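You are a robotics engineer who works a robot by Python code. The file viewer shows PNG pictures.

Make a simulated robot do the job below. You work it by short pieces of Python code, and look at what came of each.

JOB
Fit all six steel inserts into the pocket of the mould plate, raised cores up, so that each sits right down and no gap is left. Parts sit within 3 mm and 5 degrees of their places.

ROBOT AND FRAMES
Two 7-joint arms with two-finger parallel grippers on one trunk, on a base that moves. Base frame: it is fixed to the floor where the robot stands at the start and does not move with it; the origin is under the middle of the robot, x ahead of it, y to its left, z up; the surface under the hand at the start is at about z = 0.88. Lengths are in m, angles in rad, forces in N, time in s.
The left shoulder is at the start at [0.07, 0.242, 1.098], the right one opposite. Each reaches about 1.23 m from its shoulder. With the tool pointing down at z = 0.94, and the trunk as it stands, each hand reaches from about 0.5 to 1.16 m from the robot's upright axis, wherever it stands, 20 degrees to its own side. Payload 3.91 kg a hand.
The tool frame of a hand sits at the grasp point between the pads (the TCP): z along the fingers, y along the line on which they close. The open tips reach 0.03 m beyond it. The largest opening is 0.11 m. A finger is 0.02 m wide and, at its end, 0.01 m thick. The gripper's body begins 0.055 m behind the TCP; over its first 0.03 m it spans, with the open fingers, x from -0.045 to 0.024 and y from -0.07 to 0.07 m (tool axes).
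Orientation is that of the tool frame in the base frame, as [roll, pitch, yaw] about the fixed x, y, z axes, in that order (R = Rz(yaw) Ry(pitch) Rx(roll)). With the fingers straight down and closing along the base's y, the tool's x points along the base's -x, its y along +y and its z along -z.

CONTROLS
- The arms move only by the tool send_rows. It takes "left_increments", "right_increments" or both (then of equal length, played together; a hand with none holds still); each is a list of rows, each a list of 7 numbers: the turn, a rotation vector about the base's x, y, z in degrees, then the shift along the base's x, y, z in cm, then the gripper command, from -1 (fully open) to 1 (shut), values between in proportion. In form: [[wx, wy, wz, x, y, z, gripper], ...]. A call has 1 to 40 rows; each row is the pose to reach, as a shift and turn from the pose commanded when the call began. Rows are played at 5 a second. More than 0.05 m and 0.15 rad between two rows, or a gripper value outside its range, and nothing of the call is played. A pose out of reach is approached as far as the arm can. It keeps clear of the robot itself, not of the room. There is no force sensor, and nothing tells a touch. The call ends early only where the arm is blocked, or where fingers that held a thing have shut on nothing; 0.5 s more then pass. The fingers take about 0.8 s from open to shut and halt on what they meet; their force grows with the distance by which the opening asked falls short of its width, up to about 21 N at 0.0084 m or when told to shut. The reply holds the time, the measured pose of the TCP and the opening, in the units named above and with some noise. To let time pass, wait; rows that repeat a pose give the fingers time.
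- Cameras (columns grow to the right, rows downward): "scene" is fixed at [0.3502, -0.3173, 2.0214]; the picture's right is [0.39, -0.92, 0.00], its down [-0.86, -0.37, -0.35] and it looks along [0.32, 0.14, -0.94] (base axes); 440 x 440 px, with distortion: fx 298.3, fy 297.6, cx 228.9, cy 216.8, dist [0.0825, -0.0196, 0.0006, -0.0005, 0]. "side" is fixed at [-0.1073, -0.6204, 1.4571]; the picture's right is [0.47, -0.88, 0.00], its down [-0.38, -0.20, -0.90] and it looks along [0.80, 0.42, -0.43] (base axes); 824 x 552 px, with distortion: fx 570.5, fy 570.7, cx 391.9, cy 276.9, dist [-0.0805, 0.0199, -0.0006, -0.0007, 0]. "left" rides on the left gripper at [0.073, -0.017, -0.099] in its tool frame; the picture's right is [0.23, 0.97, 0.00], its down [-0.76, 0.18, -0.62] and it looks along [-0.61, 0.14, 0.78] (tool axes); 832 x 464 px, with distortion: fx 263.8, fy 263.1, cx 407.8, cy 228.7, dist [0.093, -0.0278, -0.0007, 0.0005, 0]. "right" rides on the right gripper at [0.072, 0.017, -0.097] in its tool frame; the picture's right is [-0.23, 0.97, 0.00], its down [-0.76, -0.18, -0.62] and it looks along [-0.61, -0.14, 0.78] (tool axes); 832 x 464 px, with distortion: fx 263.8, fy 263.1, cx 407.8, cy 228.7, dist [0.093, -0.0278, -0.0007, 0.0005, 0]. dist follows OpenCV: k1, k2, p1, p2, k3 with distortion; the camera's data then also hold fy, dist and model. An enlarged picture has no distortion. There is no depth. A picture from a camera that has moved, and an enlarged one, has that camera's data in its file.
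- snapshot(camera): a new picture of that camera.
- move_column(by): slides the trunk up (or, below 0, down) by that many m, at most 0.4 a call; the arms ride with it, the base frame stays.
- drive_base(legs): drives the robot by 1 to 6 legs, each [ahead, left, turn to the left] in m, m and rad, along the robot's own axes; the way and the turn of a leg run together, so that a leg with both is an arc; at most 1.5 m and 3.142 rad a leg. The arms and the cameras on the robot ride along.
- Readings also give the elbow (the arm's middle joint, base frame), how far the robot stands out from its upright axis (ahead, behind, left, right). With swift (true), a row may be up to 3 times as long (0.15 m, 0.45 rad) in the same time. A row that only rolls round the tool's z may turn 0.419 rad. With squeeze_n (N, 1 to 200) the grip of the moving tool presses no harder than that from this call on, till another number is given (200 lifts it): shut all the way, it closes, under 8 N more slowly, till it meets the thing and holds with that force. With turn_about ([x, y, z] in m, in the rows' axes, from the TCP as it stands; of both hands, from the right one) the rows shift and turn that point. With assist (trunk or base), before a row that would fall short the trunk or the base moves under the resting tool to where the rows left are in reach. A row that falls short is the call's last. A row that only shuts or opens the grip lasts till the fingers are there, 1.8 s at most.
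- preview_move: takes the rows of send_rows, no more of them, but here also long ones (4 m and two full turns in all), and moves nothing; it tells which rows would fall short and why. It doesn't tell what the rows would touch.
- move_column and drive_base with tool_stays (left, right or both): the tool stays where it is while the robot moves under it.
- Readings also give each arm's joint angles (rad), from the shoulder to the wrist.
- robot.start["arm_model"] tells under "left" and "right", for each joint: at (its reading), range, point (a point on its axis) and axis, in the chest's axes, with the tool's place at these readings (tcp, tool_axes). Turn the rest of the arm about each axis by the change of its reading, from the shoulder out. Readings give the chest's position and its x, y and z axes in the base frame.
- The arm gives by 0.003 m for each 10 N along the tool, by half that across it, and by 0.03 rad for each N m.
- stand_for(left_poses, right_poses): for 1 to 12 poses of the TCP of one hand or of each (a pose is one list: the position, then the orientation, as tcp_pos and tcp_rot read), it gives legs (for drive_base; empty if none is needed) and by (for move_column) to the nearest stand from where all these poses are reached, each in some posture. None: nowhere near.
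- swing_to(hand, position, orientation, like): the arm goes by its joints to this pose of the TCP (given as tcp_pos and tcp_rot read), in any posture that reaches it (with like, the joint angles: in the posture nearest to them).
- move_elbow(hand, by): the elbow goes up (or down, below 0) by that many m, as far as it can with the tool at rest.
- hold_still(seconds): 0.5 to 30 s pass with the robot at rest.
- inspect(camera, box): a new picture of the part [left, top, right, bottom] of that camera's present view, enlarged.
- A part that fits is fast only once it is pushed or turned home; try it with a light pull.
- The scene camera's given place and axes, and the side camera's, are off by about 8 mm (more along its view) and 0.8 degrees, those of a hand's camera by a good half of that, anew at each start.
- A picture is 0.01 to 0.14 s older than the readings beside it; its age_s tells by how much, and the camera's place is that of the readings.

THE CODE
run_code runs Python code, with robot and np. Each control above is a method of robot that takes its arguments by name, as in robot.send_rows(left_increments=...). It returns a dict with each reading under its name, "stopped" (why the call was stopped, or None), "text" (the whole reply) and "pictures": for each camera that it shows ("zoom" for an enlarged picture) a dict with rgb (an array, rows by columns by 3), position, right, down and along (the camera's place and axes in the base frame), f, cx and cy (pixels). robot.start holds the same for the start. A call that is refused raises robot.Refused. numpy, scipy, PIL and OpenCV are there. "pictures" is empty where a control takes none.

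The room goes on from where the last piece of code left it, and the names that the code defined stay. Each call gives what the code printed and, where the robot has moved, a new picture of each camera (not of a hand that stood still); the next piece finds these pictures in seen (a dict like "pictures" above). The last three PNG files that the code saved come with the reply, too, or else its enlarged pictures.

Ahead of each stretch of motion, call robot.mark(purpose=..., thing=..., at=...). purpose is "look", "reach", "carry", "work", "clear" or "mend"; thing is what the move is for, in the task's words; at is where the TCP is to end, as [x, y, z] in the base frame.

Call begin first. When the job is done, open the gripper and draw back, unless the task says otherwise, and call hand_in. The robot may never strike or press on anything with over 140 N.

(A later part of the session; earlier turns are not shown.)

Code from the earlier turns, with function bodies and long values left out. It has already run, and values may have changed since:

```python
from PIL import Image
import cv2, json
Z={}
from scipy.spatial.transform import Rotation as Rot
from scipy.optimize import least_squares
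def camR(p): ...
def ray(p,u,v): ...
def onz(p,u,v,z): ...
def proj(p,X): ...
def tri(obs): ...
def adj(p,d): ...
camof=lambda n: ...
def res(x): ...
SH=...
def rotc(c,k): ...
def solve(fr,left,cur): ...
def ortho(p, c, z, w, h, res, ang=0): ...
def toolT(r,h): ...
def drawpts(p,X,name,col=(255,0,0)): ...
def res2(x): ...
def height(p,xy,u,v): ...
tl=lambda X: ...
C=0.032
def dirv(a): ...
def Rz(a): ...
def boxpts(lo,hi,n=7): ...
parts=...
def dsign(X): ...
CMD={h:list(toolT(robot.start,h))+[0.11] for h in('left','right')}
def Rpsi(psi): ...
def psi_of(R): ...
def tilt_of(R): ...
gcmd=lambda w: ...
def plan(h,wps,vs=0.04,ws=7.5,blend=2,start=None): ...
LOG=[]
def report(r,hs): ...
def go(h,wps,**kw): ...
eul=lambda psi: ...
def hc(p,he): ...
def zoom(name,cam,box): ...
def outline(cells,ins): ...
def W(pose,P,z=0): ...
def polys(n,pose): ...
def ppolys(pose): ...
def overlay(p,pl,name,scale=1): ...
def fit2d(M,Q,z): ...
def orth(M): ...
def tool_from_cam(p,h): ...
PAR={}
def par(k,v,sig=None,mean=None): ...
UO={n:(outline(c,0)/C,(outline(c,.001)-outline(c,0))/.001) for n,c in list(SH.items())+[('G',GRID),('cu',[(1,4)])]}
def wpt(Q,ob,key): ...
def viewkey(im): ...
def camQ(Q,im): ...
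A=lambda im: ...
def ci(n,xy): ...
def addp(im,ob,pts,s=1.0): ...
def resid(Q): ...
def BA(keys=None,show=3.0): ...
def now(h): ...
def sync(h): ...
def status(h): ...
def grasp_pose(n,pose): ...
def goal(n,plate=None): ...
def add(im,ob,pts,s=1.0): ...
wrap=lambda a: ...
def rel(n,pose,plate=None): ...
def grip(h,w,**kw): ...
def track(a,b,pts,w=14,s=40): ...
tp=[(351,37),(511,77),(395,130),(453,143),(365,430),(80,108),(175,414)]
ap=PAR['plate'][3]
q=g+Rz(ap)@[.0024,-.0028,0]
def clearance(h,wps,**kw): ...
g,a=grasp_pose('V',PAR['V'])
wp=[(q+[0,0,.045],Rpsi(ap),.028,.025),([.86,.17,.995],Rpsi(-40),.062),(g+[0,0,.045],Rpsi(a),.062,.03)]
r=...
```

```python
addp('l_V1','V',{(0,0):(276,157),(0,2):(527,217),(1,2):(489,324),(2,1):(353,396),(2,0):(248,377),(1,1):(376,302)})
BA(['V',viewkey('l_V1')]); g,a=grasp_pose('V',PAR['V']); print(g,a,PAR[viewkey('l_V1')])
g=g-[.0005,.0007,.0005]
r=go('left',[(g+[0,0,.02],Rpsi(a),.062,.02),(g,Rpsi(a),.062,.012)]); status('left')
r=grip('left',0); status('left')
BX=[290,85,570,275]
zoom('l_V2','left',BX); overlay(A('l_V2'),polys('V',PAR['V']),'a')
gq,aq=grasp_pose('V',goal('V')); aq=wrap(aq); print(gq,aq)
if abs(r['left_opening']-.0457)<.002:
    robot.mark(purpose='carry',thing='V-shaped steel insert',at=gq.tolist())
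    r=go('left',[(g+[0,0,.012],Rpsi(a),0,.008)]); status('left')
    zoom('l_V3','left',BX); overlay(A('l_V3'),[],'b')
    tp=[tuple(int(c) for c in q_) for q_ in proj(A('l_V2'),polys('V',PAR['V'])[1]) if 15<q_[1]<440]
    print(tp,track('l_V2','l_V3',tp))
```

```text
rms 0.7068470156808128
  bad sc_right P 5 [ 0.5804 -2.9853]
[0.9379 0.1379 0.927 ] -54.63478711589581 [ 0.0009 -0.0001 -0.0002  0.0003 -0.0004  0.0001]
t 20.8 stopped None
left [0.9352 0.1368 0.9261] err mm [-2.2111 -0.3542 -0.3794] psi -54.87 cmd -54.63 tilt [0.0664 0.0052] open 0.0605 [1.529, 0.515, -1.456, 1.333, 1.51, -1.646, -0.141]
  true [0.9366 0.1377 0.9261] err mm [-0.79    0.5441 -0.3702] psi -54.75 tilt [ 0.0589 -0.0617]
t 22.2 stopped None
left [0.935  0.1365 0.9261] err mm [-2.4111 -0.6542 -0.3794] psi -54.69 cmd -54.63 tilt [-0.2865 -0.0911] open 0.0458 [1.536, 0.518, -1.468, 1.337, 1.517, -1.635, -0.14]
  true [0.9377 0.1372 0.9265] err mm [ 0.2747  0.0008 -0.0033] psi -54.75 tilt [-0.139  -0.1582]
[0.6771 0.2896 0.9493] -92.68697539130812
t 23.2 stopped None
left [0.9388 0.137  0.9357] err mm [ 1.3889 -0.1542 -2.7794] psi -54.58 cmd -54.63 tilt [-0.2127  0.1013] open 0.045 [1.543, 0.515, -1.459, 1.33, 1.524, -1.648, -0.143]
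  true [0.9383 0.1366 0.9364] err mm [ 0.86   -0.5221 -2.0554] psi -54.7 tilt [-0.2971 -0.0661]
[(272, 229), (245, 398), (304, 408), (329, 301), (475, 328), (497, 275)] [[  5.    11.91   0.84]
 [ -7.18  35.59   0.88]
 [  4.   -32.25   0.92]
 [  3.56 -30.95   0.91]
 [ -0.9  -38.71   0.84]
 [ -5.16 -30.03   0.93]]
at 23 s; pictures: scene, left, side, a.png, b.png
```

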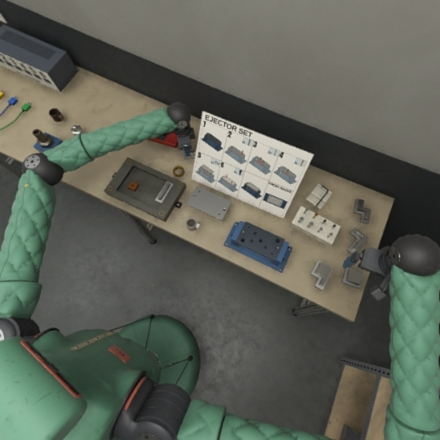

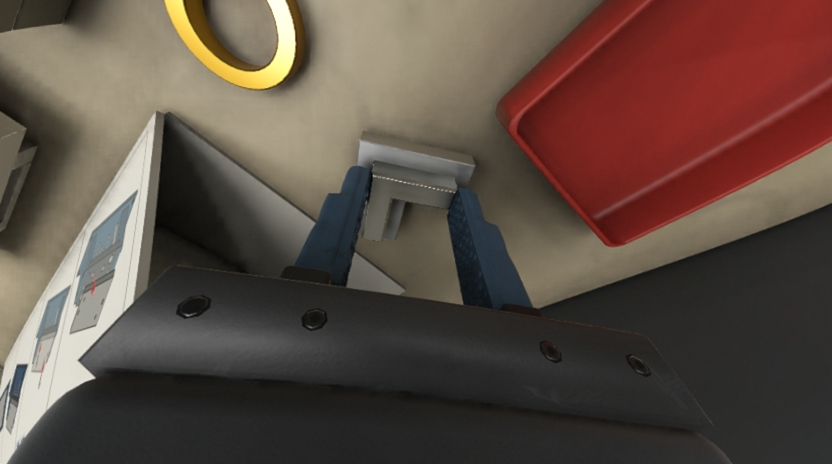

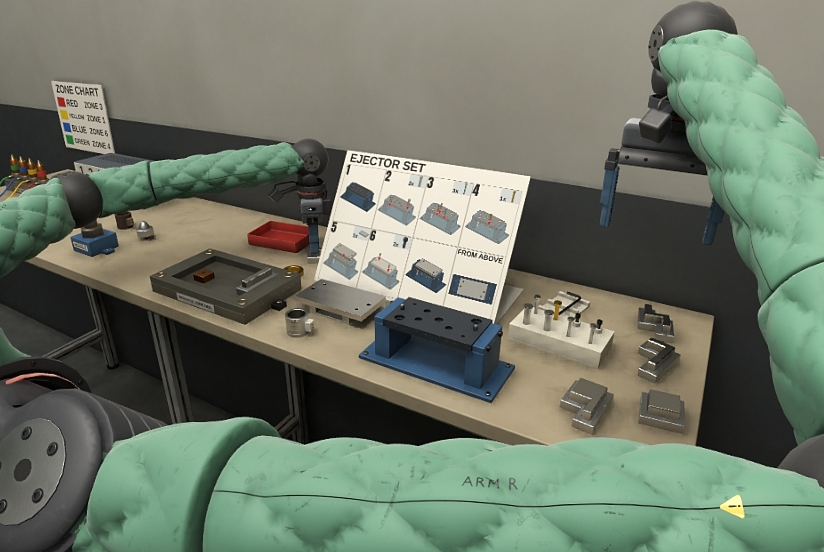

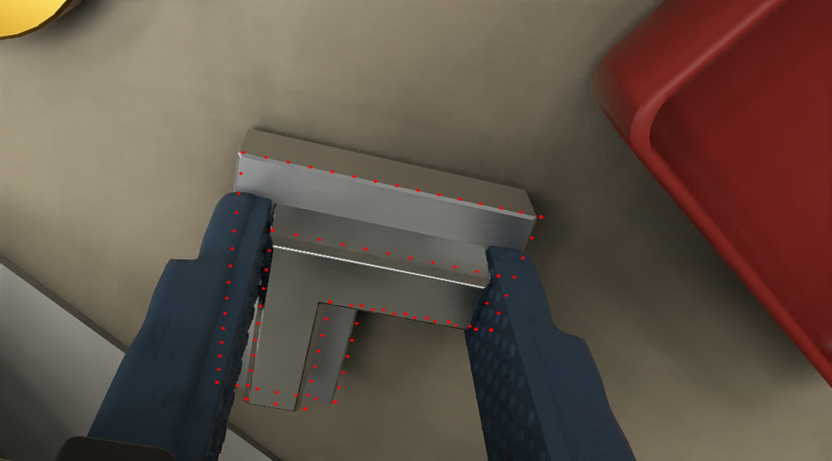

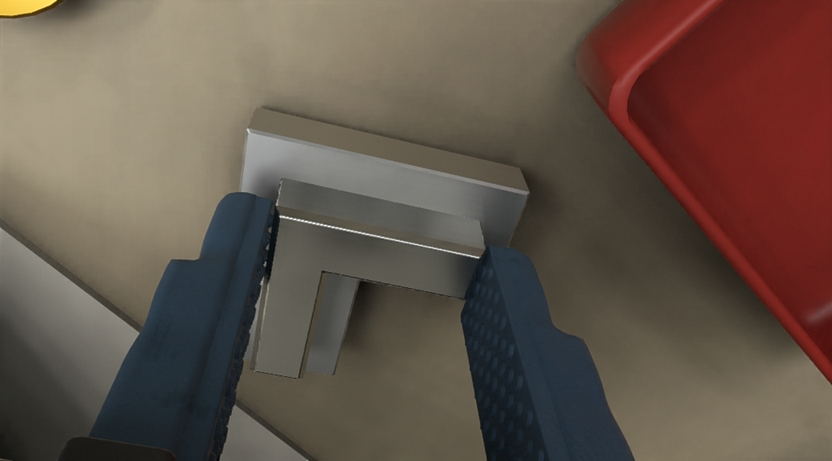

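```python
def fit6(n,obs,p0):
    def f(x):
        o=[]
        for im,ins,z,pts in obs:
            for k,uv in pts.items():
                i=ci(n,k); o.append(proj(A(im),W(x,[*(UO[n][0][i]*C+UO[n][1][i]*ins),z]))[0]-uv)
        return np.concatenate(o)
    s=least_squares(f,np.r_[p0[:4],0,0],x_scale=[.001]*3+[1]*3); print('fit',s.x,'rms',np.sqrt((s.fun**2).mean()).round(2)); return s.x
fit6('V',[('l_V2',.0005,0,{(0,0):(238,153),(0,2):(535,218),(2,1):(331,404)}),('l_V2',.0105,.015,{(0,0):(275,246),(0,2):(483,288),(1,1):(318,302),(2,1):(295,410),(2,0):(248,404)})],PAR['V'])
fit6('V',[('l_V3',.0005,0,{(0,0):(247,129),(0,2):(528,193),(2,1):(334,375)}),('l_V3',.0105,.015,{(0,0):(281,216),(0,2):(478,257),(1,1):(322,271),(2,1):(300,377),(2,0):(256,371)})],PAR['V'])
zoom('sd_V3','side',[270,205,350,280]); overlay(A('sd_V3'),polys('V',PAR['V']),'a')
zoom('sc_V3','scene',[160,120,215,175]); overlay(A('sc_V3'),polys('V',PAR['V']),'b')
print(LOG[-2]['text']); print(LOG[-1]['text'])
```

```text
fit [  0.9012   0.1329   0.8956 -54.7148  -0.3669  -0.0089] rms 0.93
fit [  0.9014   0.1329   0.8948 -54.4966  -0.1116  -0.2465] rms 0.85
clock: 22.2
left_tcp_pos: [0.935, 0.1365, 0.9261]
left_tcp_rot: [-3.14, 0.005, 2.187]
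left_opening: 0.0458
left_joint angles: [1.536, 0.518, -1.468, 1.337, 1.517, -1.635, -0.14]
left_elbow: [0.5578, 0.4797, 1.0904]
right_tcp_pos: [0.6276, -0.605, 1.2215]
right_tcp_rot: [3.14, -0.003, -3.141]
right_opening: 0.1099
right_joint angles: [2.258, 1.342, -1.756, 1.744, 1.813, -2.012, 0.442]
right_elbow: [0.1934, -0.7597, 1.197]
left joints allow a turn about the tool's z of: [2.793, -3.142]
trunk travel left (down, up): [-0.544, 0.396]
robot x, y, heading: [0.0006, -0.002, -0.004]
stands out: [0.996, 0.27, 0.563, 0.844]
chest position: [0.0105, -0.0034, 1.1008]
chest axes: [[1.0, 0.0, -0.0093], [0.0, 1.0, 0.003], [0.0093, -0.003, 1.0]]
clock: 23.2
left_tcp_pos: [0.9388, 0.137, 0.9357]
left_tcp_rot: [-3.138, 0.002, 2.189]
left_opening: 0.045
left_joint angles: [1.543, 0.515, -1.459, 1.33, 1.524, -1.648, -0.143]
left_elbow: [0.5585, 0.4752, 1.0922]
right_tcp_pos: [0.628, -0.6061, 1.2239]
right_tcp_rot: [3.14, -0.003, -3.141]
right_opening: 0.1099
right_joint angles: [2.258, 1.342, -1.756, 1.744, 1.815, -2.014, 0.442]
right_elbow: [0.1983, -0.7622, 1.1968]
left joints allow a turn about the tool's z of: [2.793, -3.142]
trunk travel left (down, up): [-0.544, 0.396]
robot x, y, heading: [0.0006, -0.002, -0.004]
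stands out: [0.998, 0.27, 0.562, 0.844]
chest position: [0.0108, -0.0033, 1.1008]
chest axes: [[1.0, 0.0, -0.0096], [0.0, 1.0, 0.0029], [0.0096, -0.0029, 0.9999]]
at 23 s; pictures: a.png, b.png
```

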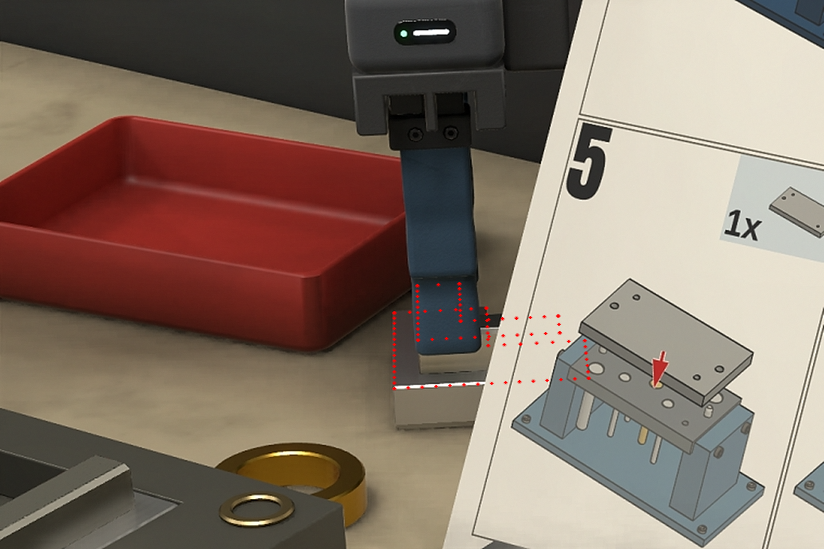

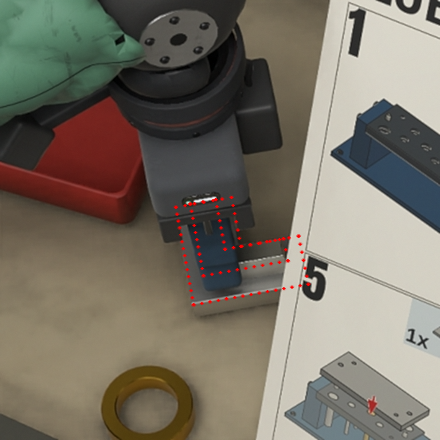

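```python
AM=robot.start['arm_model']
def fk(r,h):
    m=AM[h]; q=np.array(r[h+'_joint angles'])-m['at']; t=np.array(m['tcp']); R=np.array(m['tool_axes']).T
    for i in range(6,-1,-1):
        Q=Rot.from_rotvec(np.array(m['axis'][i])*q[i]).as_matrix(); p=np.array(m['point'][i]); t=Q@(t-p)+p; R=Q@R
    Rc=np.array(r['chest axes']).T
    return t,Rc@t+r['chest position']
for l in LOG:
    a_,b_=fk(l,'left'); print(l['clock'],l['left_opening'],l['chest position'],l['chest axes'][2][:2],'fk',a_,b_,'read',l['left_tcp_pos'])
print(plan('left',[(g+[0,0,.024],Rpsi(a),0,.008)])[0])
```

```text
3.6 0.0375 [0.0098, -0.0022, 1.0968] [0.0086, -0.0019] fk [ 0.8309  0.2686 -0.1066] [0.8398 0.2666 0.9836] read [0.8479, 0.2631, 0.9757]
5.2 0.0375 [0.0091, -0.0011, 1.0984] [0.0087, -0.0019] fk [ 0.8336  0.2677 -0.1557] [0.8413 0.2669 0.9359] read [0.8497, 0.2634, 0.9288]
6.0 0.0137 [0.0093, -0.001, 1.0984] [0.0088, -0.0018] fk [ 0.8336  0.2677 -0.1557] [0.8415 0.267  0.9358] read [0.8494, 0.2623, 0.9273]
9.7 0.0 [0.0088, -0.0016, 1.0982] [0.0083, -0.0023] fk [ 0.6998  0.1359 -0.1136] [0.7077 0.1346 0.9791] read [0.7178, 0.1309, 0.9723]
10.4 0.0279 [0.0097, -0.0025, 1.0977] [0.0083, -0.0025] fk [ 0.6998  0.1359 -0.1136] [0.7086 0.1337 0.9786] read [0.7172, 0.1314, 0.972]
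11.5 0.0279 [0.0098, -0.0025, 1.0977] [0.0084, -0.0024] fk [ 0.6999  0.1356 -0.1365] [0.7086 0.1334 0.9556] read [0.7168, 0.1312, 0.9499]
12.3 0.0137 [0.0097, -0.0026, 1.0977] [0.0083, -0.0025] fk [ 0.7015  0.1374 -0.1357] [0.7101 0.1351 0.9565] read [0.7172, 0.1318, 0.9487]
13.3 0.0137 [0.0102, -0.0024, 1.0977] [0.0087, -0.0023] fk [ 0.7004  0.1345 -0.13  ] [0.7095 0.1324 0.962 ] read [0.7166, 0.1295, 0.956]
15.9 0.0137 [0.0101, -0.0024, 1.0977] [0.0087, -0.0023] fk [ 0.7015  0.1329 -0.1364] [0.7104 0.1308 0.9555] read [0.7182, 0.1281, 0.95]
16.4 0.0277 [0.0096, -0.0026, 1.0978] [0.0082, -0.0026] fk [ 0.7011  0.1323 -0.1373] [0.7096 0.13   0.9551] read [0.7176, 0.1275, 0.9492]
19.3 0.0605 [0.0108, -0.0034, 1.1003] [0.0093, -0.0028] fk [ 0.9211  0.1423 -0.1112] [0.9308 0.1394 0.9809] read [0.9387, 0.139, 0.9724]
20.8 0.0605 [0.0103, -0.0036, 1.1004] [0.0089, -0.003] fk [ 0.9205  0.1426 -0.1584] [0.9294 0.1396 0.9343] read [0.9352, 0.1368, 0.9261]
22.2 0.0458 [0.0105, -0.0034, 1.1008] [0.0093, -0.003] fk [ 0.9201  0.1427 -0.1584] [0.9291 0.1398 0.9343] read [0.935, 0.1365, 0.9261]
23.2 0.045 [0.0108, -0.0033, 1.1008] [0.0096, -0.0029] fk [ 0.9212  0.1425 -0.148 ] [0.9306 0.1397 0.9444] read [0.9388, 0.137, 0.9357]
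[[0.0, 0.0, 1.2636508113708536e-14, 1.1102230246251565e-14, -5.551115123125783e-15, 0.16285714285715347, 1.0], [0.0, 0.0, 1.2636508113708536e-14, 1.1102230246251565e-14, -5.551115123125783e-15, 0.6000000000000227, 1.0], [0.0, 0.0, 1.2636508113708536e-14, 1.1102230246251565e-14, -5.551115123125783e-15, 1.0371428571428587, 1.0], [0.0, 0.0, 1.2636508113708536e-14, 1.1102230246251565e-14, -5.551115123125783e-15, 1.2000000000000344, 1.0]]
at 23 s; pictures: none, as the robot has not moved
```

```python
def report(r,hs):
    for h in hs:
        t,R=toolT(r,h); print('t',r['clock'],r['stopped'] or '',h,t,'err',((t-CMD[h][0])*1000).round(1),'psi',round(psi_of(R),2),'open',r[h+'_opening'],'chest',r['chest axes'][2][:2],r[h+'_joint angles'])
robot.mark(purpose='mend',thing='V-shaped steel insert',at=(g+[0,0,.002]).tolist())
grip('left',.056)
g2=g+[0,-.0005,.002]
r=go('left',[(g2,Rpsi(a),.056,.008)],blend=1); status('left')
r=grip('left',0,squeeze_n=200); status('left')
zoom('l_V4','left',BX); overlay(A('l_V4'),polys('V',PAR['V']),'a')
r=go('left',[(g2+[0,0,.006],Rpsi(a),0,.003)],blend=1); status('left')
zoom('l_V5','left',BX); overlay(A('l_V5'),[],'b')
tp=[(240,148),(534,213),(319,296),(296,403),(332,398),(640,140)]
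print(track('l_V4','l_V5',tp))
```

```text
t 24.1  left [0.9375 0.1371 0.9374] err [ 0.1 -0.1 -1.1] psi -54.58 open 0.0563 chest [0.0094, -0.0029] [1.545, 0.513, -1.459, 1.33, 1.522, -1.651, -0.143]
t 25.0  left [0.9375 0.1364 0.9275] err [ 0.1 -0.3 -1. ] psi -54.58 open 0.0563 chest [0.0094, -0.0029] [1.534, 0.517, -1.461, 1.335, 1.515, -1.642, -0.141]
  true [0.9367 0.1368 0.9275] err mm [-0.7224  0.1201 -0.9371] psi -54.8 tilt [-0.2158  0.0473]
t 26.1  left [0.9367 0.1375 0.9289] err [-0.7  0.8  0.4] psi -54.64 open 0.0455 chest [0.0092, -0.0029] [1.536, 0.513, -1.463, 1.332, 1.513, -1.648, -0.141]
  true [0.938  0.1374 0.9288] err mm [0.5957 0.7924 0.2974] psi -54.64 tilt [0.1405 0.0016]
t 27.2  left [0.9374 0.1362 0.9333] err [-0.  -0.5 -1.2] psi -54.64 open 0.045 chest [0.0096, -0.003] [1.539, 0.513, -1.457, 1.332, 1.518, -1.653, -0.141]
  true [0.9375 0.1363 0.9336] err mm [ 0.0444 -0.3408 -0.8837] psi -54.75 tilt [-0.047   0.1489]
[[  4.13 -11.79   0.98]
 [ -3.01 -12.14   0.99]
 [  1.81 -15.13   0.96]
 [  2.03 -15.89   0.91]
 [  1.16 -12.99   0.86]
 [ -5.75 -12.07   0.99]]
at 27 s; pictures: scene, side, a.png, b.png
```

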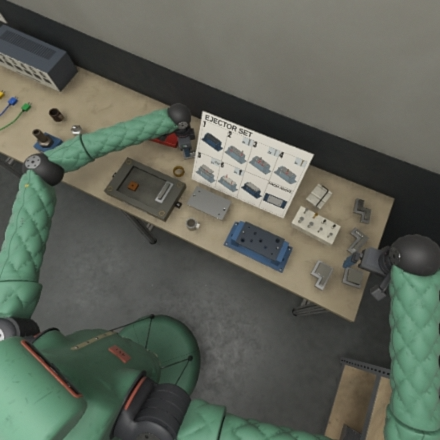

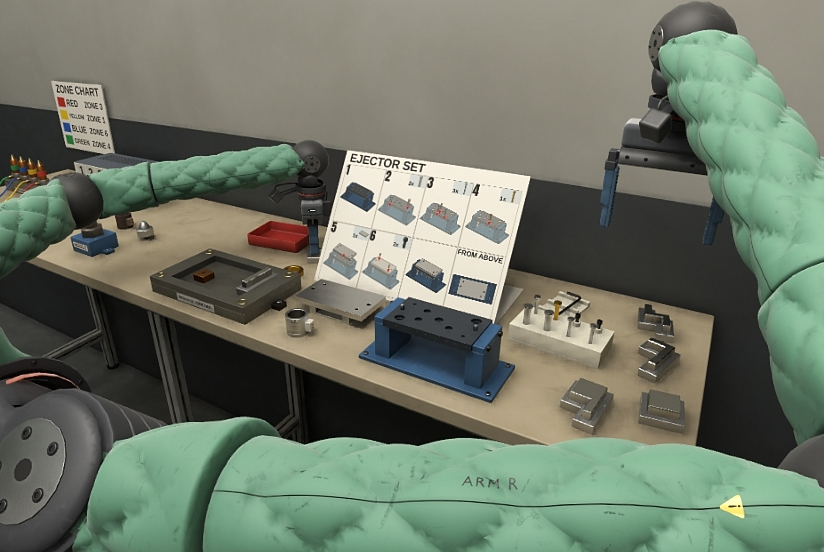

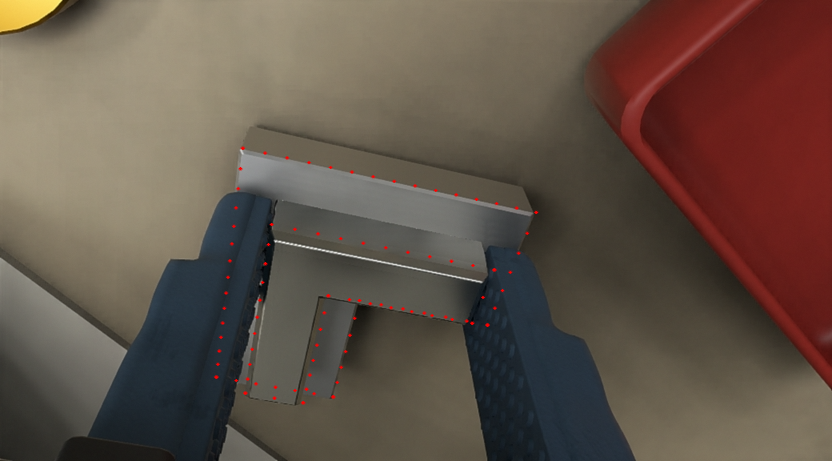

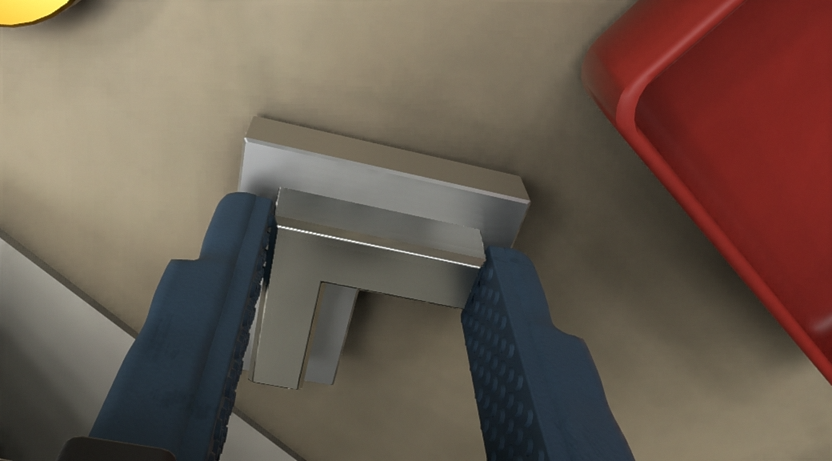

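```python
p=A('l_I4'); zI=PAR['I'][2]
f=lambda u,v:((u+.5)/3-.5+270,(v+.5)/3-.5+60)
b0,b1=onz(p,*f(429,71),zI),onz(p,*f(612,116),zI); print('base',np.linalg.norm(b0-b1))
for z in(.011,.012,.013,.014,.015):
    t0,t1=onz(p,*f(436,133),zI+z),onz(p,*f(624,177),zI+z); print(z,np.linalg.norm(t0-t1),(t0-b0)@Rz(74.2),(t1-b1)@Rz(74.2))
zoom('l_V6','left',[340,150,480,250]); overlay(A('l_V6'),[],'a')
zoom('r_f3','right',[270,195,340,255]); 
im=Z['r_f3']['rgb'].astype(float); Image.fromarray(np.clip(im*1.8,0,255).astype(np.uint8)).save('b.png')
zoom('sd_I12','side',[230,255,290,300]); overlay(A('sd_I12'),[],'c')
```

```text
base 0.013620321695768038
0.011 0.01305004513543063 [0.0008 0.0005 0.011 ] [ 0.0007 -0.0001  0.011 ]
0.012 0.012937577783301468 [0.0005 0.0004 0.012 ] [ 0.0004 -0.0003  0.012 ]
0.013 0.012825110431172402 [0.0002 0.0003 0.013 ] [ 0.0001 -0.0005  0.013 ]
0.014 0.012712643079043238 [-0.0001  0.0002  0.014 ] [-0.0001 -0.0007  0.014 ]
0.015 0.012600175726914074 [-0.0004  0.0001  0.015 ] [-0.0004 -0.0009  0.015 ]
at 27 s; pictures: a.png, b.png, c.png
```

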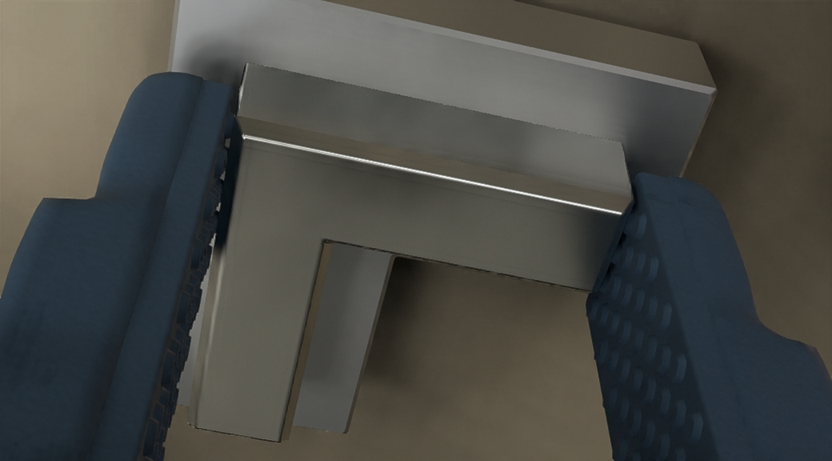

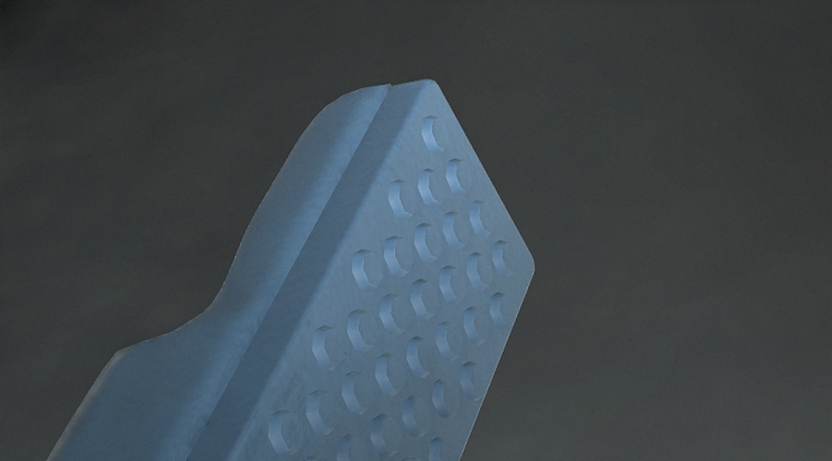

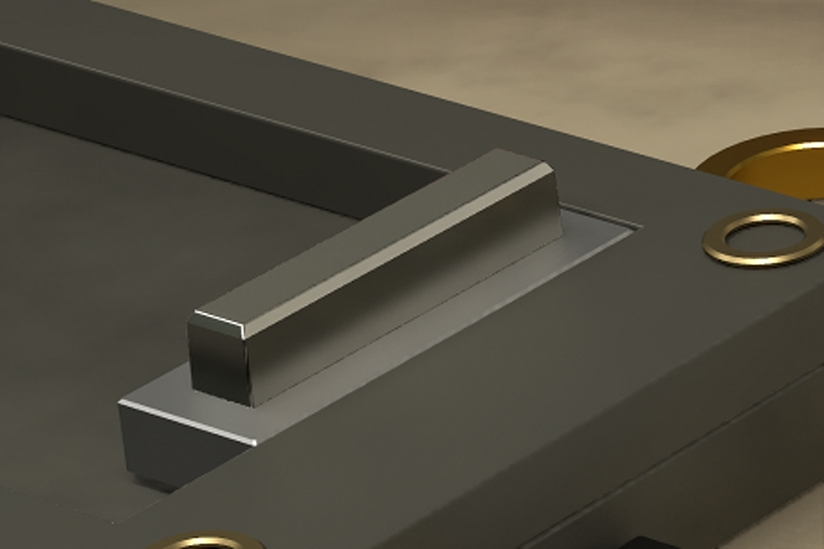

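```python
PV=np.array([.9014,.1334,.8956,-54.65])
g3=W(PV,[.025,.032,.021])[0]; a=PV[3]
robot.mark(purpose='mend',thing='V-shaped steel insert',at=g3.tolist())
grip('left',.076)
r=go('left',[(g3+[0,0,.0005],Rpsi(a),.076,.01)],blend=1); status('left')
r=grip('left',0); status('left')
zoom('l_V7','left',BX); overlay(A('l_V7'),polys('V',PV),'a')
r=go('left',[(g3+[0,0,.009],Rpsi(a),0,.005)],blend=1); status('left')
zoom('l_V8','left',BX); overlay(A('l_V8'),[],'b')
def tpts(im,n,pose):
    X=np.r_[W(pose,outline(SH[n],.0005)),W(pose,outline(SH[n],.0105),.015)]
    return [tuple(int(round(c)) for c in q_) for q_ in proj(A(im),X) if 15<q_[1]<440 and 15<q_[0]<815]
tp=tpts('l_V7','V',PV); print(np.c_[tp,track('l_V7','l_V8',tp)])
```

```text
t 27.7  left [0.9357 0.1357 0.9342] err [-1.7 -1.  -0.3] psi -54.64 open 0.0764 chest [0.0092, -0.003] [1.539, 0.513, -1.457, 1.33, 1.518, -1.655, -0.141]
t 28.7  left [0.944  0.1317 0.9172] err [2.  0.2 0.1] psi -54.75 open 0.0764 chest [0.0095, -0.0031] [1.522, 0.497, -1.461, 1.307, 1.504, -1.639, -0.15]
  true [0.9435 0.131  0.9172] err mm [ 1.5642 -0.5693  0.1479] psi -54.76 tilt [0.098  0.2744]
t 29.7  left [0.9443 0.1313 0.9179] err [ 2.3 -0.2  0.8] psi -54.69 open 0.063 chest [0.0094, -0.0029] [1.522, 0.497, -1.457, 1.309, 1.504, -1.637, -0.15]
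  true [0.9437 0.1324 0.9183] err mm [1.7312 0.8835 1.185 ] psi -54.62 tilt [-0.1858  0.0782]
t 30.8  left [0.9427 0.1317 0.9269] err [0.7 0.2 1.3] psi -54.69 open 0.0636 chest [0.0099, -0.003] [1.546, 0.503, -1.477, 1.316, 1.524, -1.637, -0.143]
  true [0.9426 0.133  0.9264] err mm [0.6404 1.4685 0.76  ] psi -54.63 tilt [-0.0121 -0.0505]
[[227.   131.     0.     0.06   0.98]
 [203.   381.    24.96   4.02   0.72]
 [329.   403.     0.11   0.23   0.84]
 [357.   299.     0.3    0.03   0.97]
 [496.   327.    -0.04  -0.29   0.86]
 [551.   203.     0.05   0.03   0.98]
 [264.   230.     0.03  -0.01   0.99]
 [238.   402.    -0.01  -0.3    0.63]
 [289.   411.    -0.02   0.07   0.97]
 [315.   292.    -0.07   0.08   0.95]
 [476.   324.    -0.18  -0.21   0.94]
 [496.   277.     0.13  -0.04   0.99]]
at 31 s; pictures: scene, left, side, a.png, b.png
```

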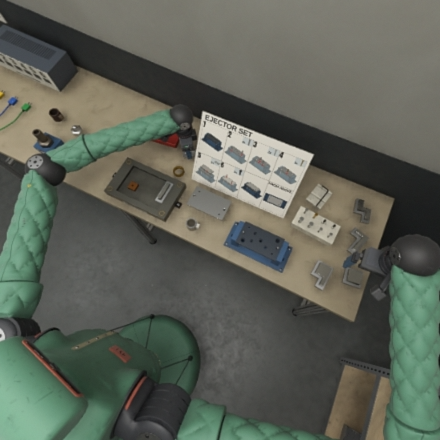

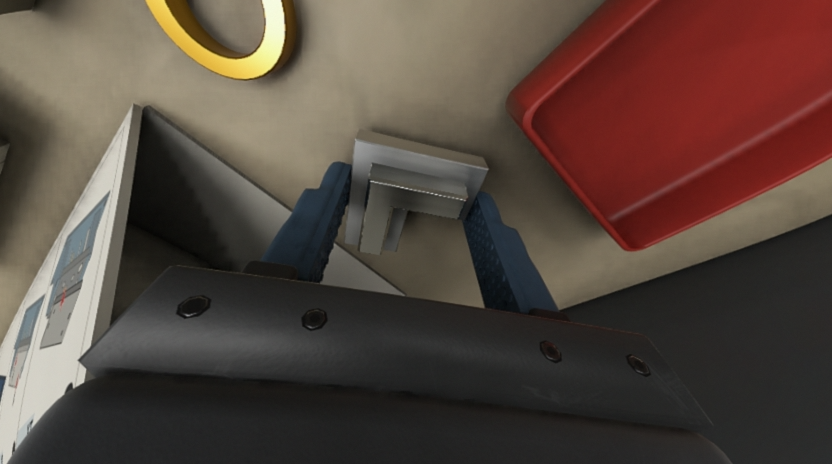

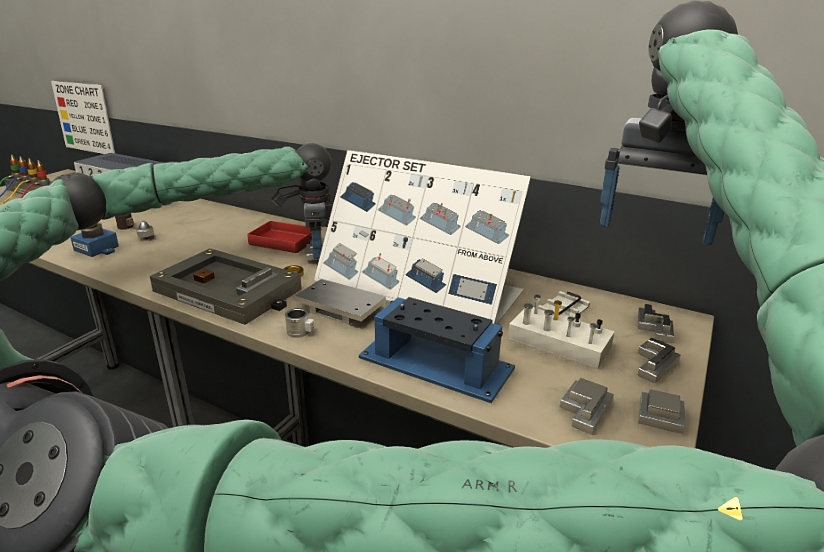

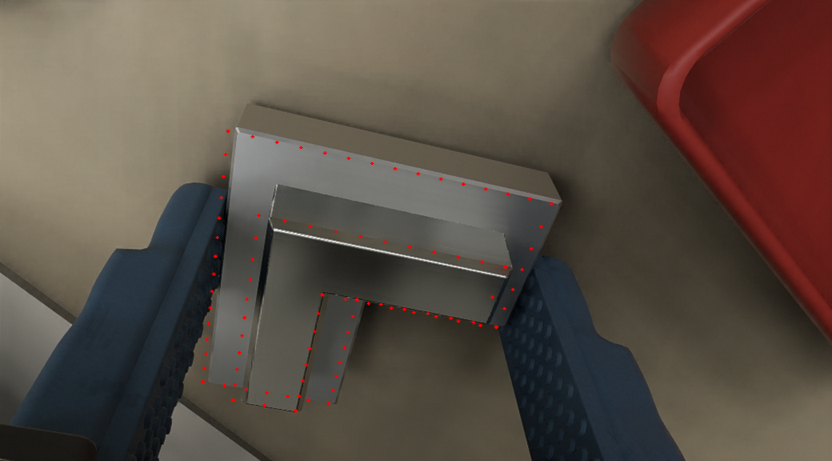

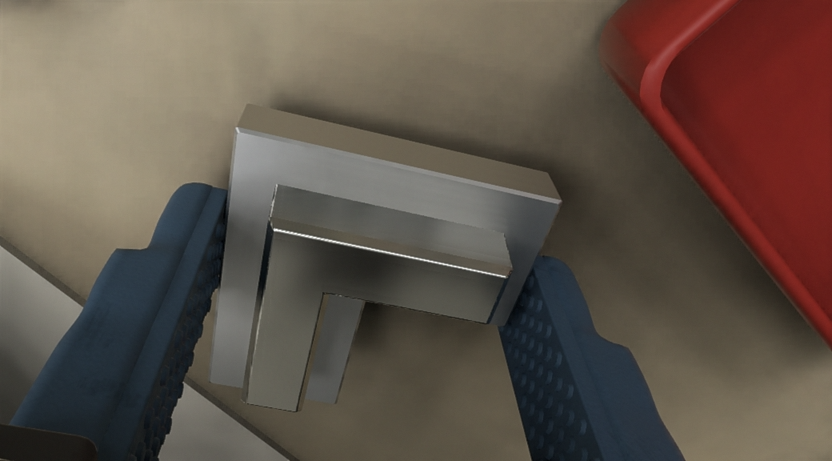

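```python
def Rpose(x): return (Rot.from_rotvec(np.radians([x[4],x[5],0])).as_matrix() if len(x)>4 else np.eye(3))@Rz(x[3])
VOBS=[(.0005,0,{(0,0):(236,128),(0,2):(561,202),(2,1):(336,404),(2,0):(210,382),(1,2):(508,326),(1,1):(365,303)}),(.0105,.015,{(0,0):(274,230),(0,2):(505,276),(1,1):(323,294),(2,1):(298,411),(2,0):(248,403),(1,2):(488,323)})]
xV=fit6('V',[('l_V8',*o) for o in VOBS],PV)
def inhand(x,im,h):
    t,R=tool_from_cam(Z[im],h); Rp=Rpose(x); return Rp.T@(t-x[:3]),Rp.T@R
IH=inhand(xV,'l_V8','left'); print(IH[0],psi_of(IH[1]),tilt_of(IH[1]))
def tool_for(pose,IH): Rp=Rpose(pose); return pose[:3]+Rp@IH[0],Rp@IH[1]
gq,Rq=tool_for(goal('V'),IH); print(gq,psi_of(Rq))
wp=[(g3+[-.008,.012,.055],Rpsi(a),0,.014),(gq+[0,0,.034],Rq,0,.022),(gq+[0,0,.021],Rq,0,.008)]
clearance('left',wp,blend=3)
robot.mark(purpose='carry',thing='V-shaped steel insert',at=gq.tolist())
r=go('left',wp,blend=3); status('left')
zoom('l_V9','left',BX); print(np.c_[tp,track('l_V8','l_V9',tp)])
zoom('l_V10','left',[200,30,680,300]); overlay(A('l_V10'),ppolys(PAR['plate']),'a')
zoom('sd_V10','side',[140,235,260,315]); overlay(A('sd_V10'),polys('V',goal('V')+[0,0,.021,0]),'b')
```

```text
fit [  0.9012   0.1355   0.9042 -54.2583   0.3242  -0.4019] rms 1.22
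[0.0262 0.0323 0.0219] -0.37267834199166266 [-0.4817 -0.0677]
[0.677  0.2814 0.9399] -93.05965373329981
22 rows, clearance {'house': 0.016, 'back': 0.022, 'cam': 0.108, 'ring': 0.023}
t 35.5  left [0.6766 0.2832 0.961 ] err [-0.4  1.8  0.1] psi -93.03 open 0.0636 chest [0.008, -0.0013] [1.532, 1.031, -1.408, 2.053, 1.616, -1.691, -0.602]
  true [0.6759 0.2829 0.9619] err mm [-1.0632  1.476   0.9697] psi -93.02 tilt [-0.2505  0.469 ]
[[227.   131.     0.29   0.24   0.84]
 [203.   381.     0.37   0.05   0.42]
 [329.   403.   -36.92   8.09   0.6 ]
 [357.   299.    39.01   7.94   0.87]
 [496.   327.     3.05  12.93   0.75]
 [551.   203.    -0.12   0.11   0.87]
 [264.   230.     0.27   0.92   0.58]
 [238.   402.   -37.01 -20.58   0.69]
 [289.   411.     1.99   0.22   0.79]
 [315.   292.   -15.37  13.67   0.77]
 [476.   324.     0.04   0.47   0.73]
 [496.   277.    -0.33  -0.     0.8 ]]
at 36 s; pictures: scene, left, side, a.png, b.png
```

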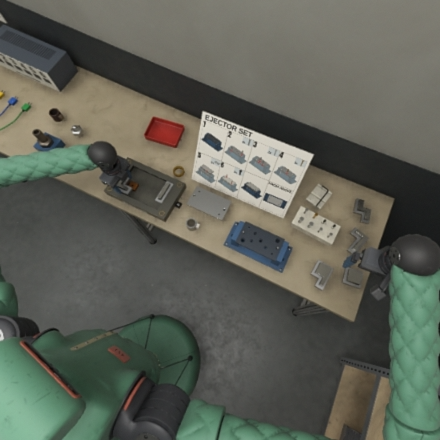

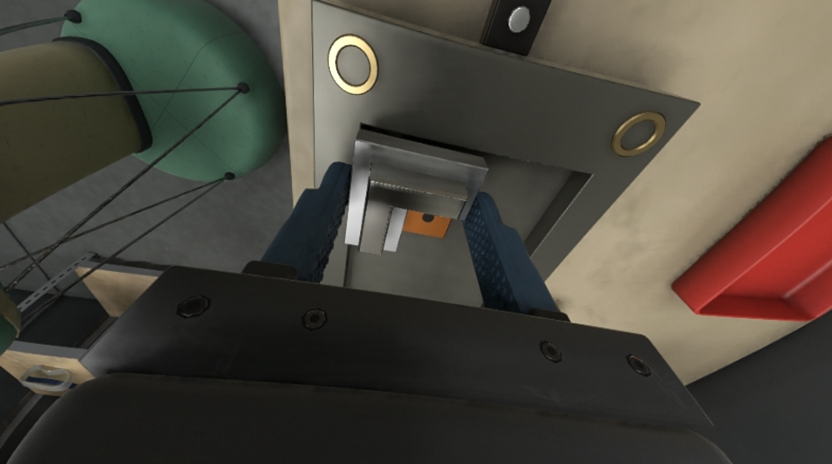

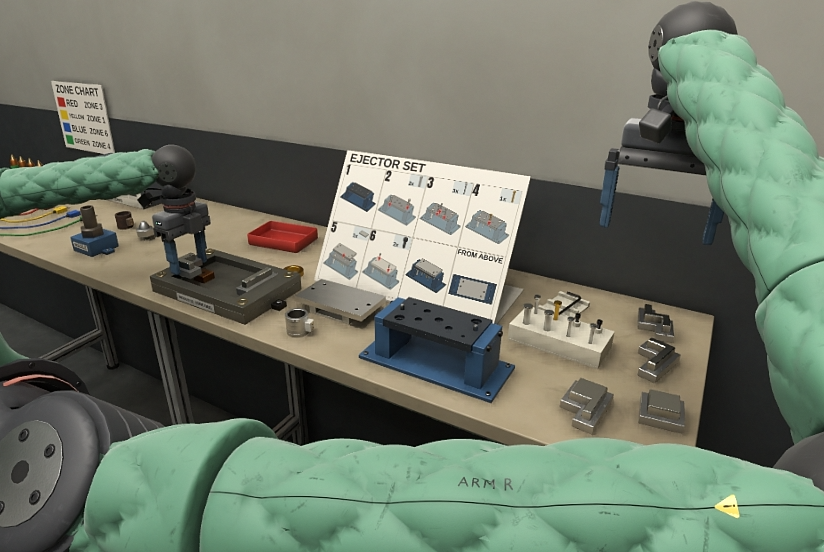

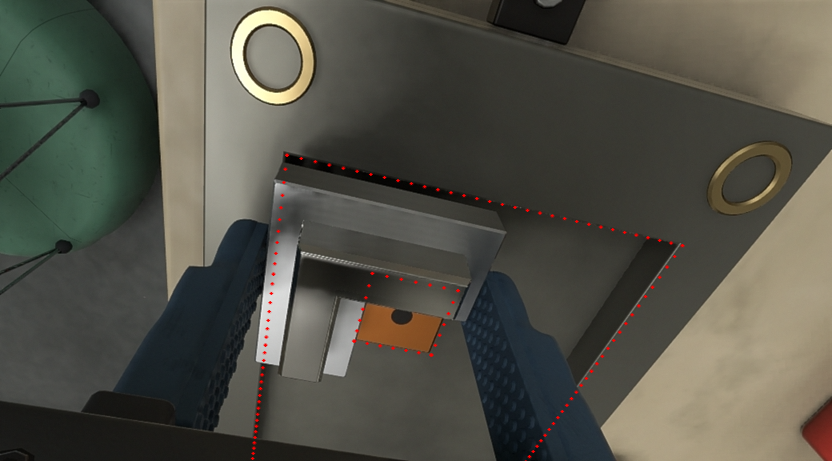

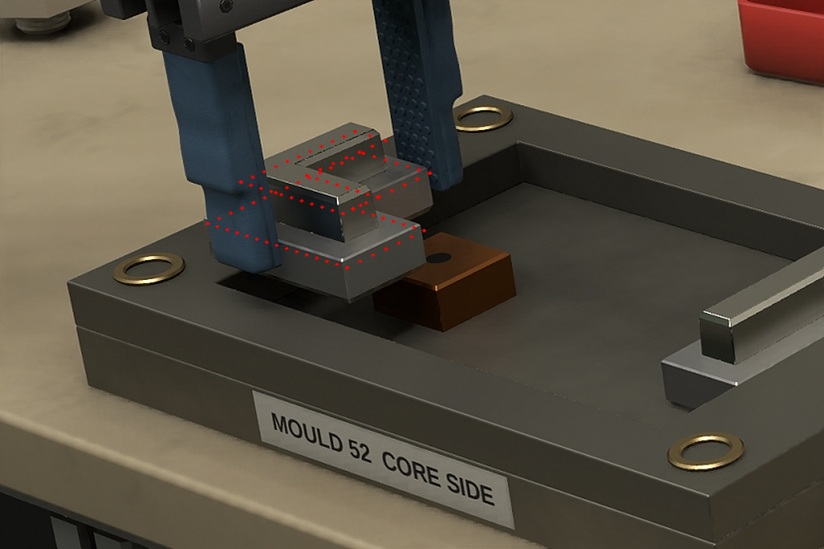

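```python
par('core',[.0108,.015],[.0004,.0005])
_wpt0=wpt
def wpt(Q,ob,key):
    if ob not in('plate','fin') and isinstance(key,tuple):
        n=ob[0]; k=key[1]; return W(Q[ob],[*(UO[n][0][k]*Q['C'][0]+UO[n][1][k]*Q['core'][0]),Q['core'][1]])[0]
    return _wpt0(Q,ob,key)
def addt(im,ob,pts,s=1.3): add(im,ob,{('t',ci(ob,k)):v for k,v in pts.items()},s)
par('V2',np.r_[goal('V')+[0,0,.021,0],0,0],[.02,.02,.02,5,1,1])
addp('l_V9','V2',VOBS[0][2]); addt('l_V9','V2',VOBS[1][2])
addp('sd_V10','V2',{(2,0):(345,260),(2,1):(419,225),(1,2):(429,167)}); addt('sd_V10','V2',{(2,0):(337,196),(2,1):(364,185),(1,2):(376,129),(0,2):(352,123)})
add('sd_V10','plate',{('p',3):(215,282),('p',2):(518,142),('r',3):(149,268),('r',2):(483,118),('r',0):(706,450),('d',0):(438,258)})
add('l_V10','plate',{('p',3):(284,151),('p',2):(682,244),('c',1):(431,355),('c',0):(356,339)},.7); add('l_V10','plate',{('r',3):(273,56.5),('r',2):(750,178)},1.2)
SD=BA()
for k in ['c2','k2','C','g','gp','cu','core','plate','V2',viewkey('l_V9')]: print(k,PAR[k],SD[k])
print(rel('V',PAR['V2']))
```

```text
rms 0.8273489512696965
  bad sc_right P 5 [ 0.6041 -2.9994]
  bad l_V9 V2 3 [ 0.6982 -3.2706]
  bad l_V10 plate ('c', 1) [-2.1151 -3.4045]
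  bad l_V10 plate ('c', 0) [-3.4661 -0.4031]
c2 [-0.0005 -0.0027  0.0032 -0.0022 -0.0065 -0.0015] [0.0004 0.0004 0.0007 0.0025 0.002  0.0014]
k2 [0.0029 0.0023 0.0013] [0.0029 0.0018 0.0018]
C [0.032] [0.0001]
g [0.0005] [0.0001]
gp [0.0007] [0.0002]
cu [0.0008 0.0006] [0.0001 0.0002]
core [0.0106 0.0151] [0.0001 0.0002]
plate [ 0.6369  0.1174  0.918  -2.6827] [0.0004 0.0004 0.0006 0.0857]
V2 [  0.6456   0.3103   0.9406 267.1345  -0.2169   0.3347] [0.0004 0.0005 0.0007 0.179  0.3308 0.2831]
v2_0.6636_0.3571_1.0607 [ 0.0005 -0.0005  0.0002  0.0002  0.0011 -0.0001] [0.0005 0.0005 0.0004 0.0014 0.0015 0.0013]
V off mm [-0.44  1.13 22.58] yaw -0.18 corner z [22.6 22.9 22.7 22.6 22.4 22.3]
[[-0.3375  1.2278 22.6319]
 [-0.541   1.2287 22.8925]
 [-0.5416  1.1262 22.7119]
 [-0.4399  1.1258 22.5816]
 [-0.4406  1.0233 22.4009]
 [-0.3389  1.0229 22.2706]]
at 36 s; pictures: none, as the robot has not moved
```

```python
ap=PAR['plate'][3]; Rp=Rz(ap)
c0,R0,_=CMD['left']; d=Rp@[.00035,-.001,0]; R1=Rot.from_rotvec(np.radians([.15,-.25,.18])).as_matrix()@R0
r=go('left',[(c0+d+[0,0,-.004],R1,0,.003),(c0+d+[0,0,-.0138],R1,0,.003)],blend=1); status('left')
zoom('l_V11','left',BX); print(np.c_[tp,track('l_V9','l_V11',tp)][[0,5,6,8,11]])
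zoom('l_V12','left',[200,30,680,300]); overlay(A('l_V12'),[],'a')
zoom('sd_V12','side',[140,235,260,315]); overlay(A('sd_V12'),polys('V',goal('V')+[0,0,.0088,0]),'b')
```

```text
t 37.3  left [0.6778 0.2803 0.9478] err [ 0.5 -0.1  0.7] psi -93.14 open 0.0636 chest [0.0079, -0.0013] [1.515, 1.028, -1.414, 2.053, 1.597, -1.676, -0.6]
  true [0.6777 0.2813 0.9472] err mm [0.4091 0.966  0.0855] psi -93.11 tilt [-0.2532  0.4161]
[[227.   131.    -0.06   0.     0.86]
 [551.   203.    -0.1    0.11   0.94]
 [264.   230.    -0.01   0.01   1.  ]
 [289.   411.    -0.07   0.     0.97]
 [496.   277.    -0.04   0.01   0.98]]
at 37 s; pictures: scene, left, side, a.png, b.png
```

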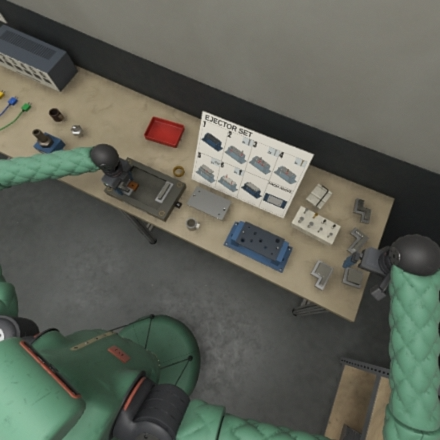

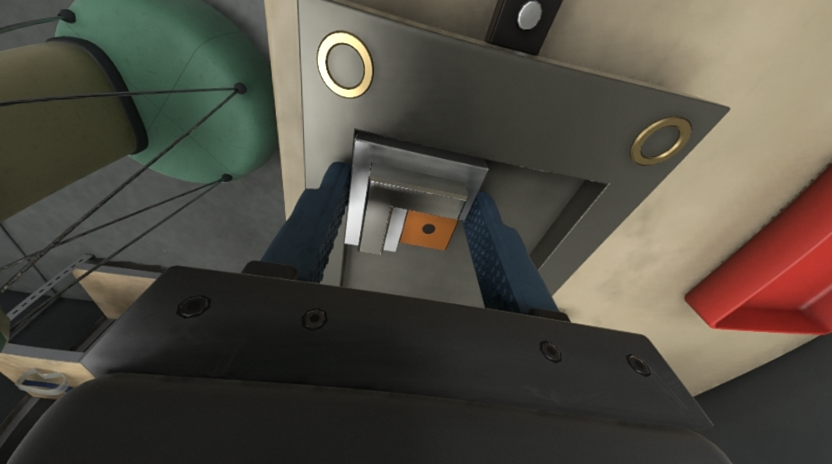

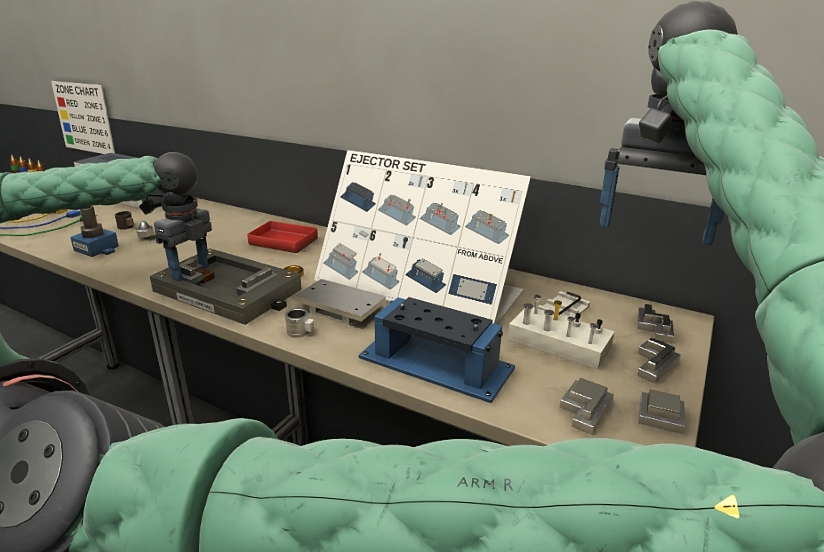

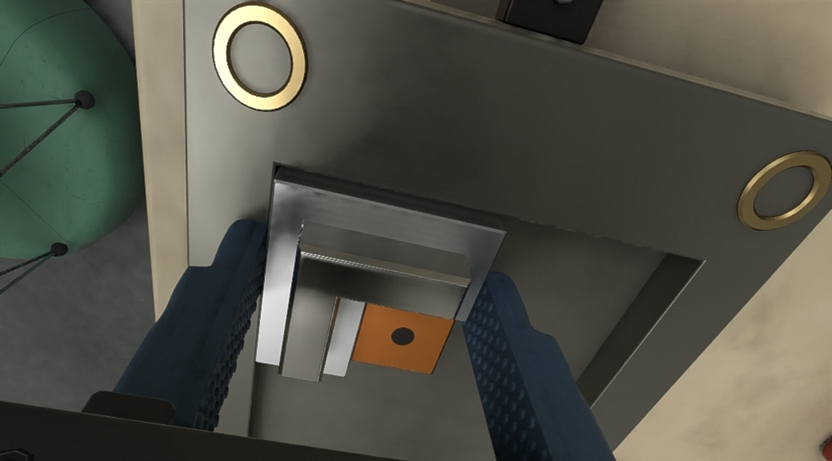

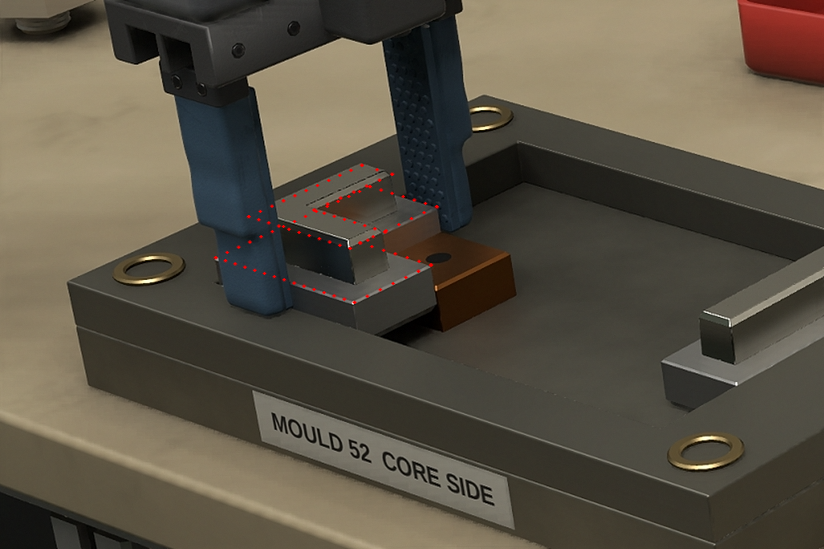

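```python
for F in (9,5,2.5):
    r=grip('left',0,squeeze_n=F)
    zoom('l_V13','left',BX); m=track('l_V11','l_V13',[tp[i] for i in(6,8,11)]); print(F,m.tolist())
    if np.abs(m[:,:2]).max()>3: break
zoom('sd_V13','side',[140,235,260,315]); overlay(A('sd_V13'),polys('V',goal('V')),'b')
```

```text
t 37.7  left [0.6778 0.2802 0.9478] err [ 0.5 -0.2  0.7] psi -93.03 open 0.0636 chest [0.0079, -0.0012] [1.515, 1.028, -1.415, 2.053, 1.597, -1.679, -0.599]
9 [[-0.04, -0.02, 1.0], [-0.04, -0.03, 0.99], [-0.03, 0.02, 1.0]]
t 39.7 stopped in row 1 (left hand): the held thing left the tool; the commanded pose is now the measured one left [0.6786 0.2797 0.9482] err [ 1.3 -0.7  1.1] psi -92.91 open 0.0461 chest [0.0076, -0.0014] [1.515, 1.026, -1.414, 2.054, 1.59, -1.682, -0.595]
5 [[-35.59, 37.96, 0.66], [3.91, -28.82, 0.96], [-5.79, -27.61, 0.75]]
at 40 s; pictures: scene, left, side, b.png
```

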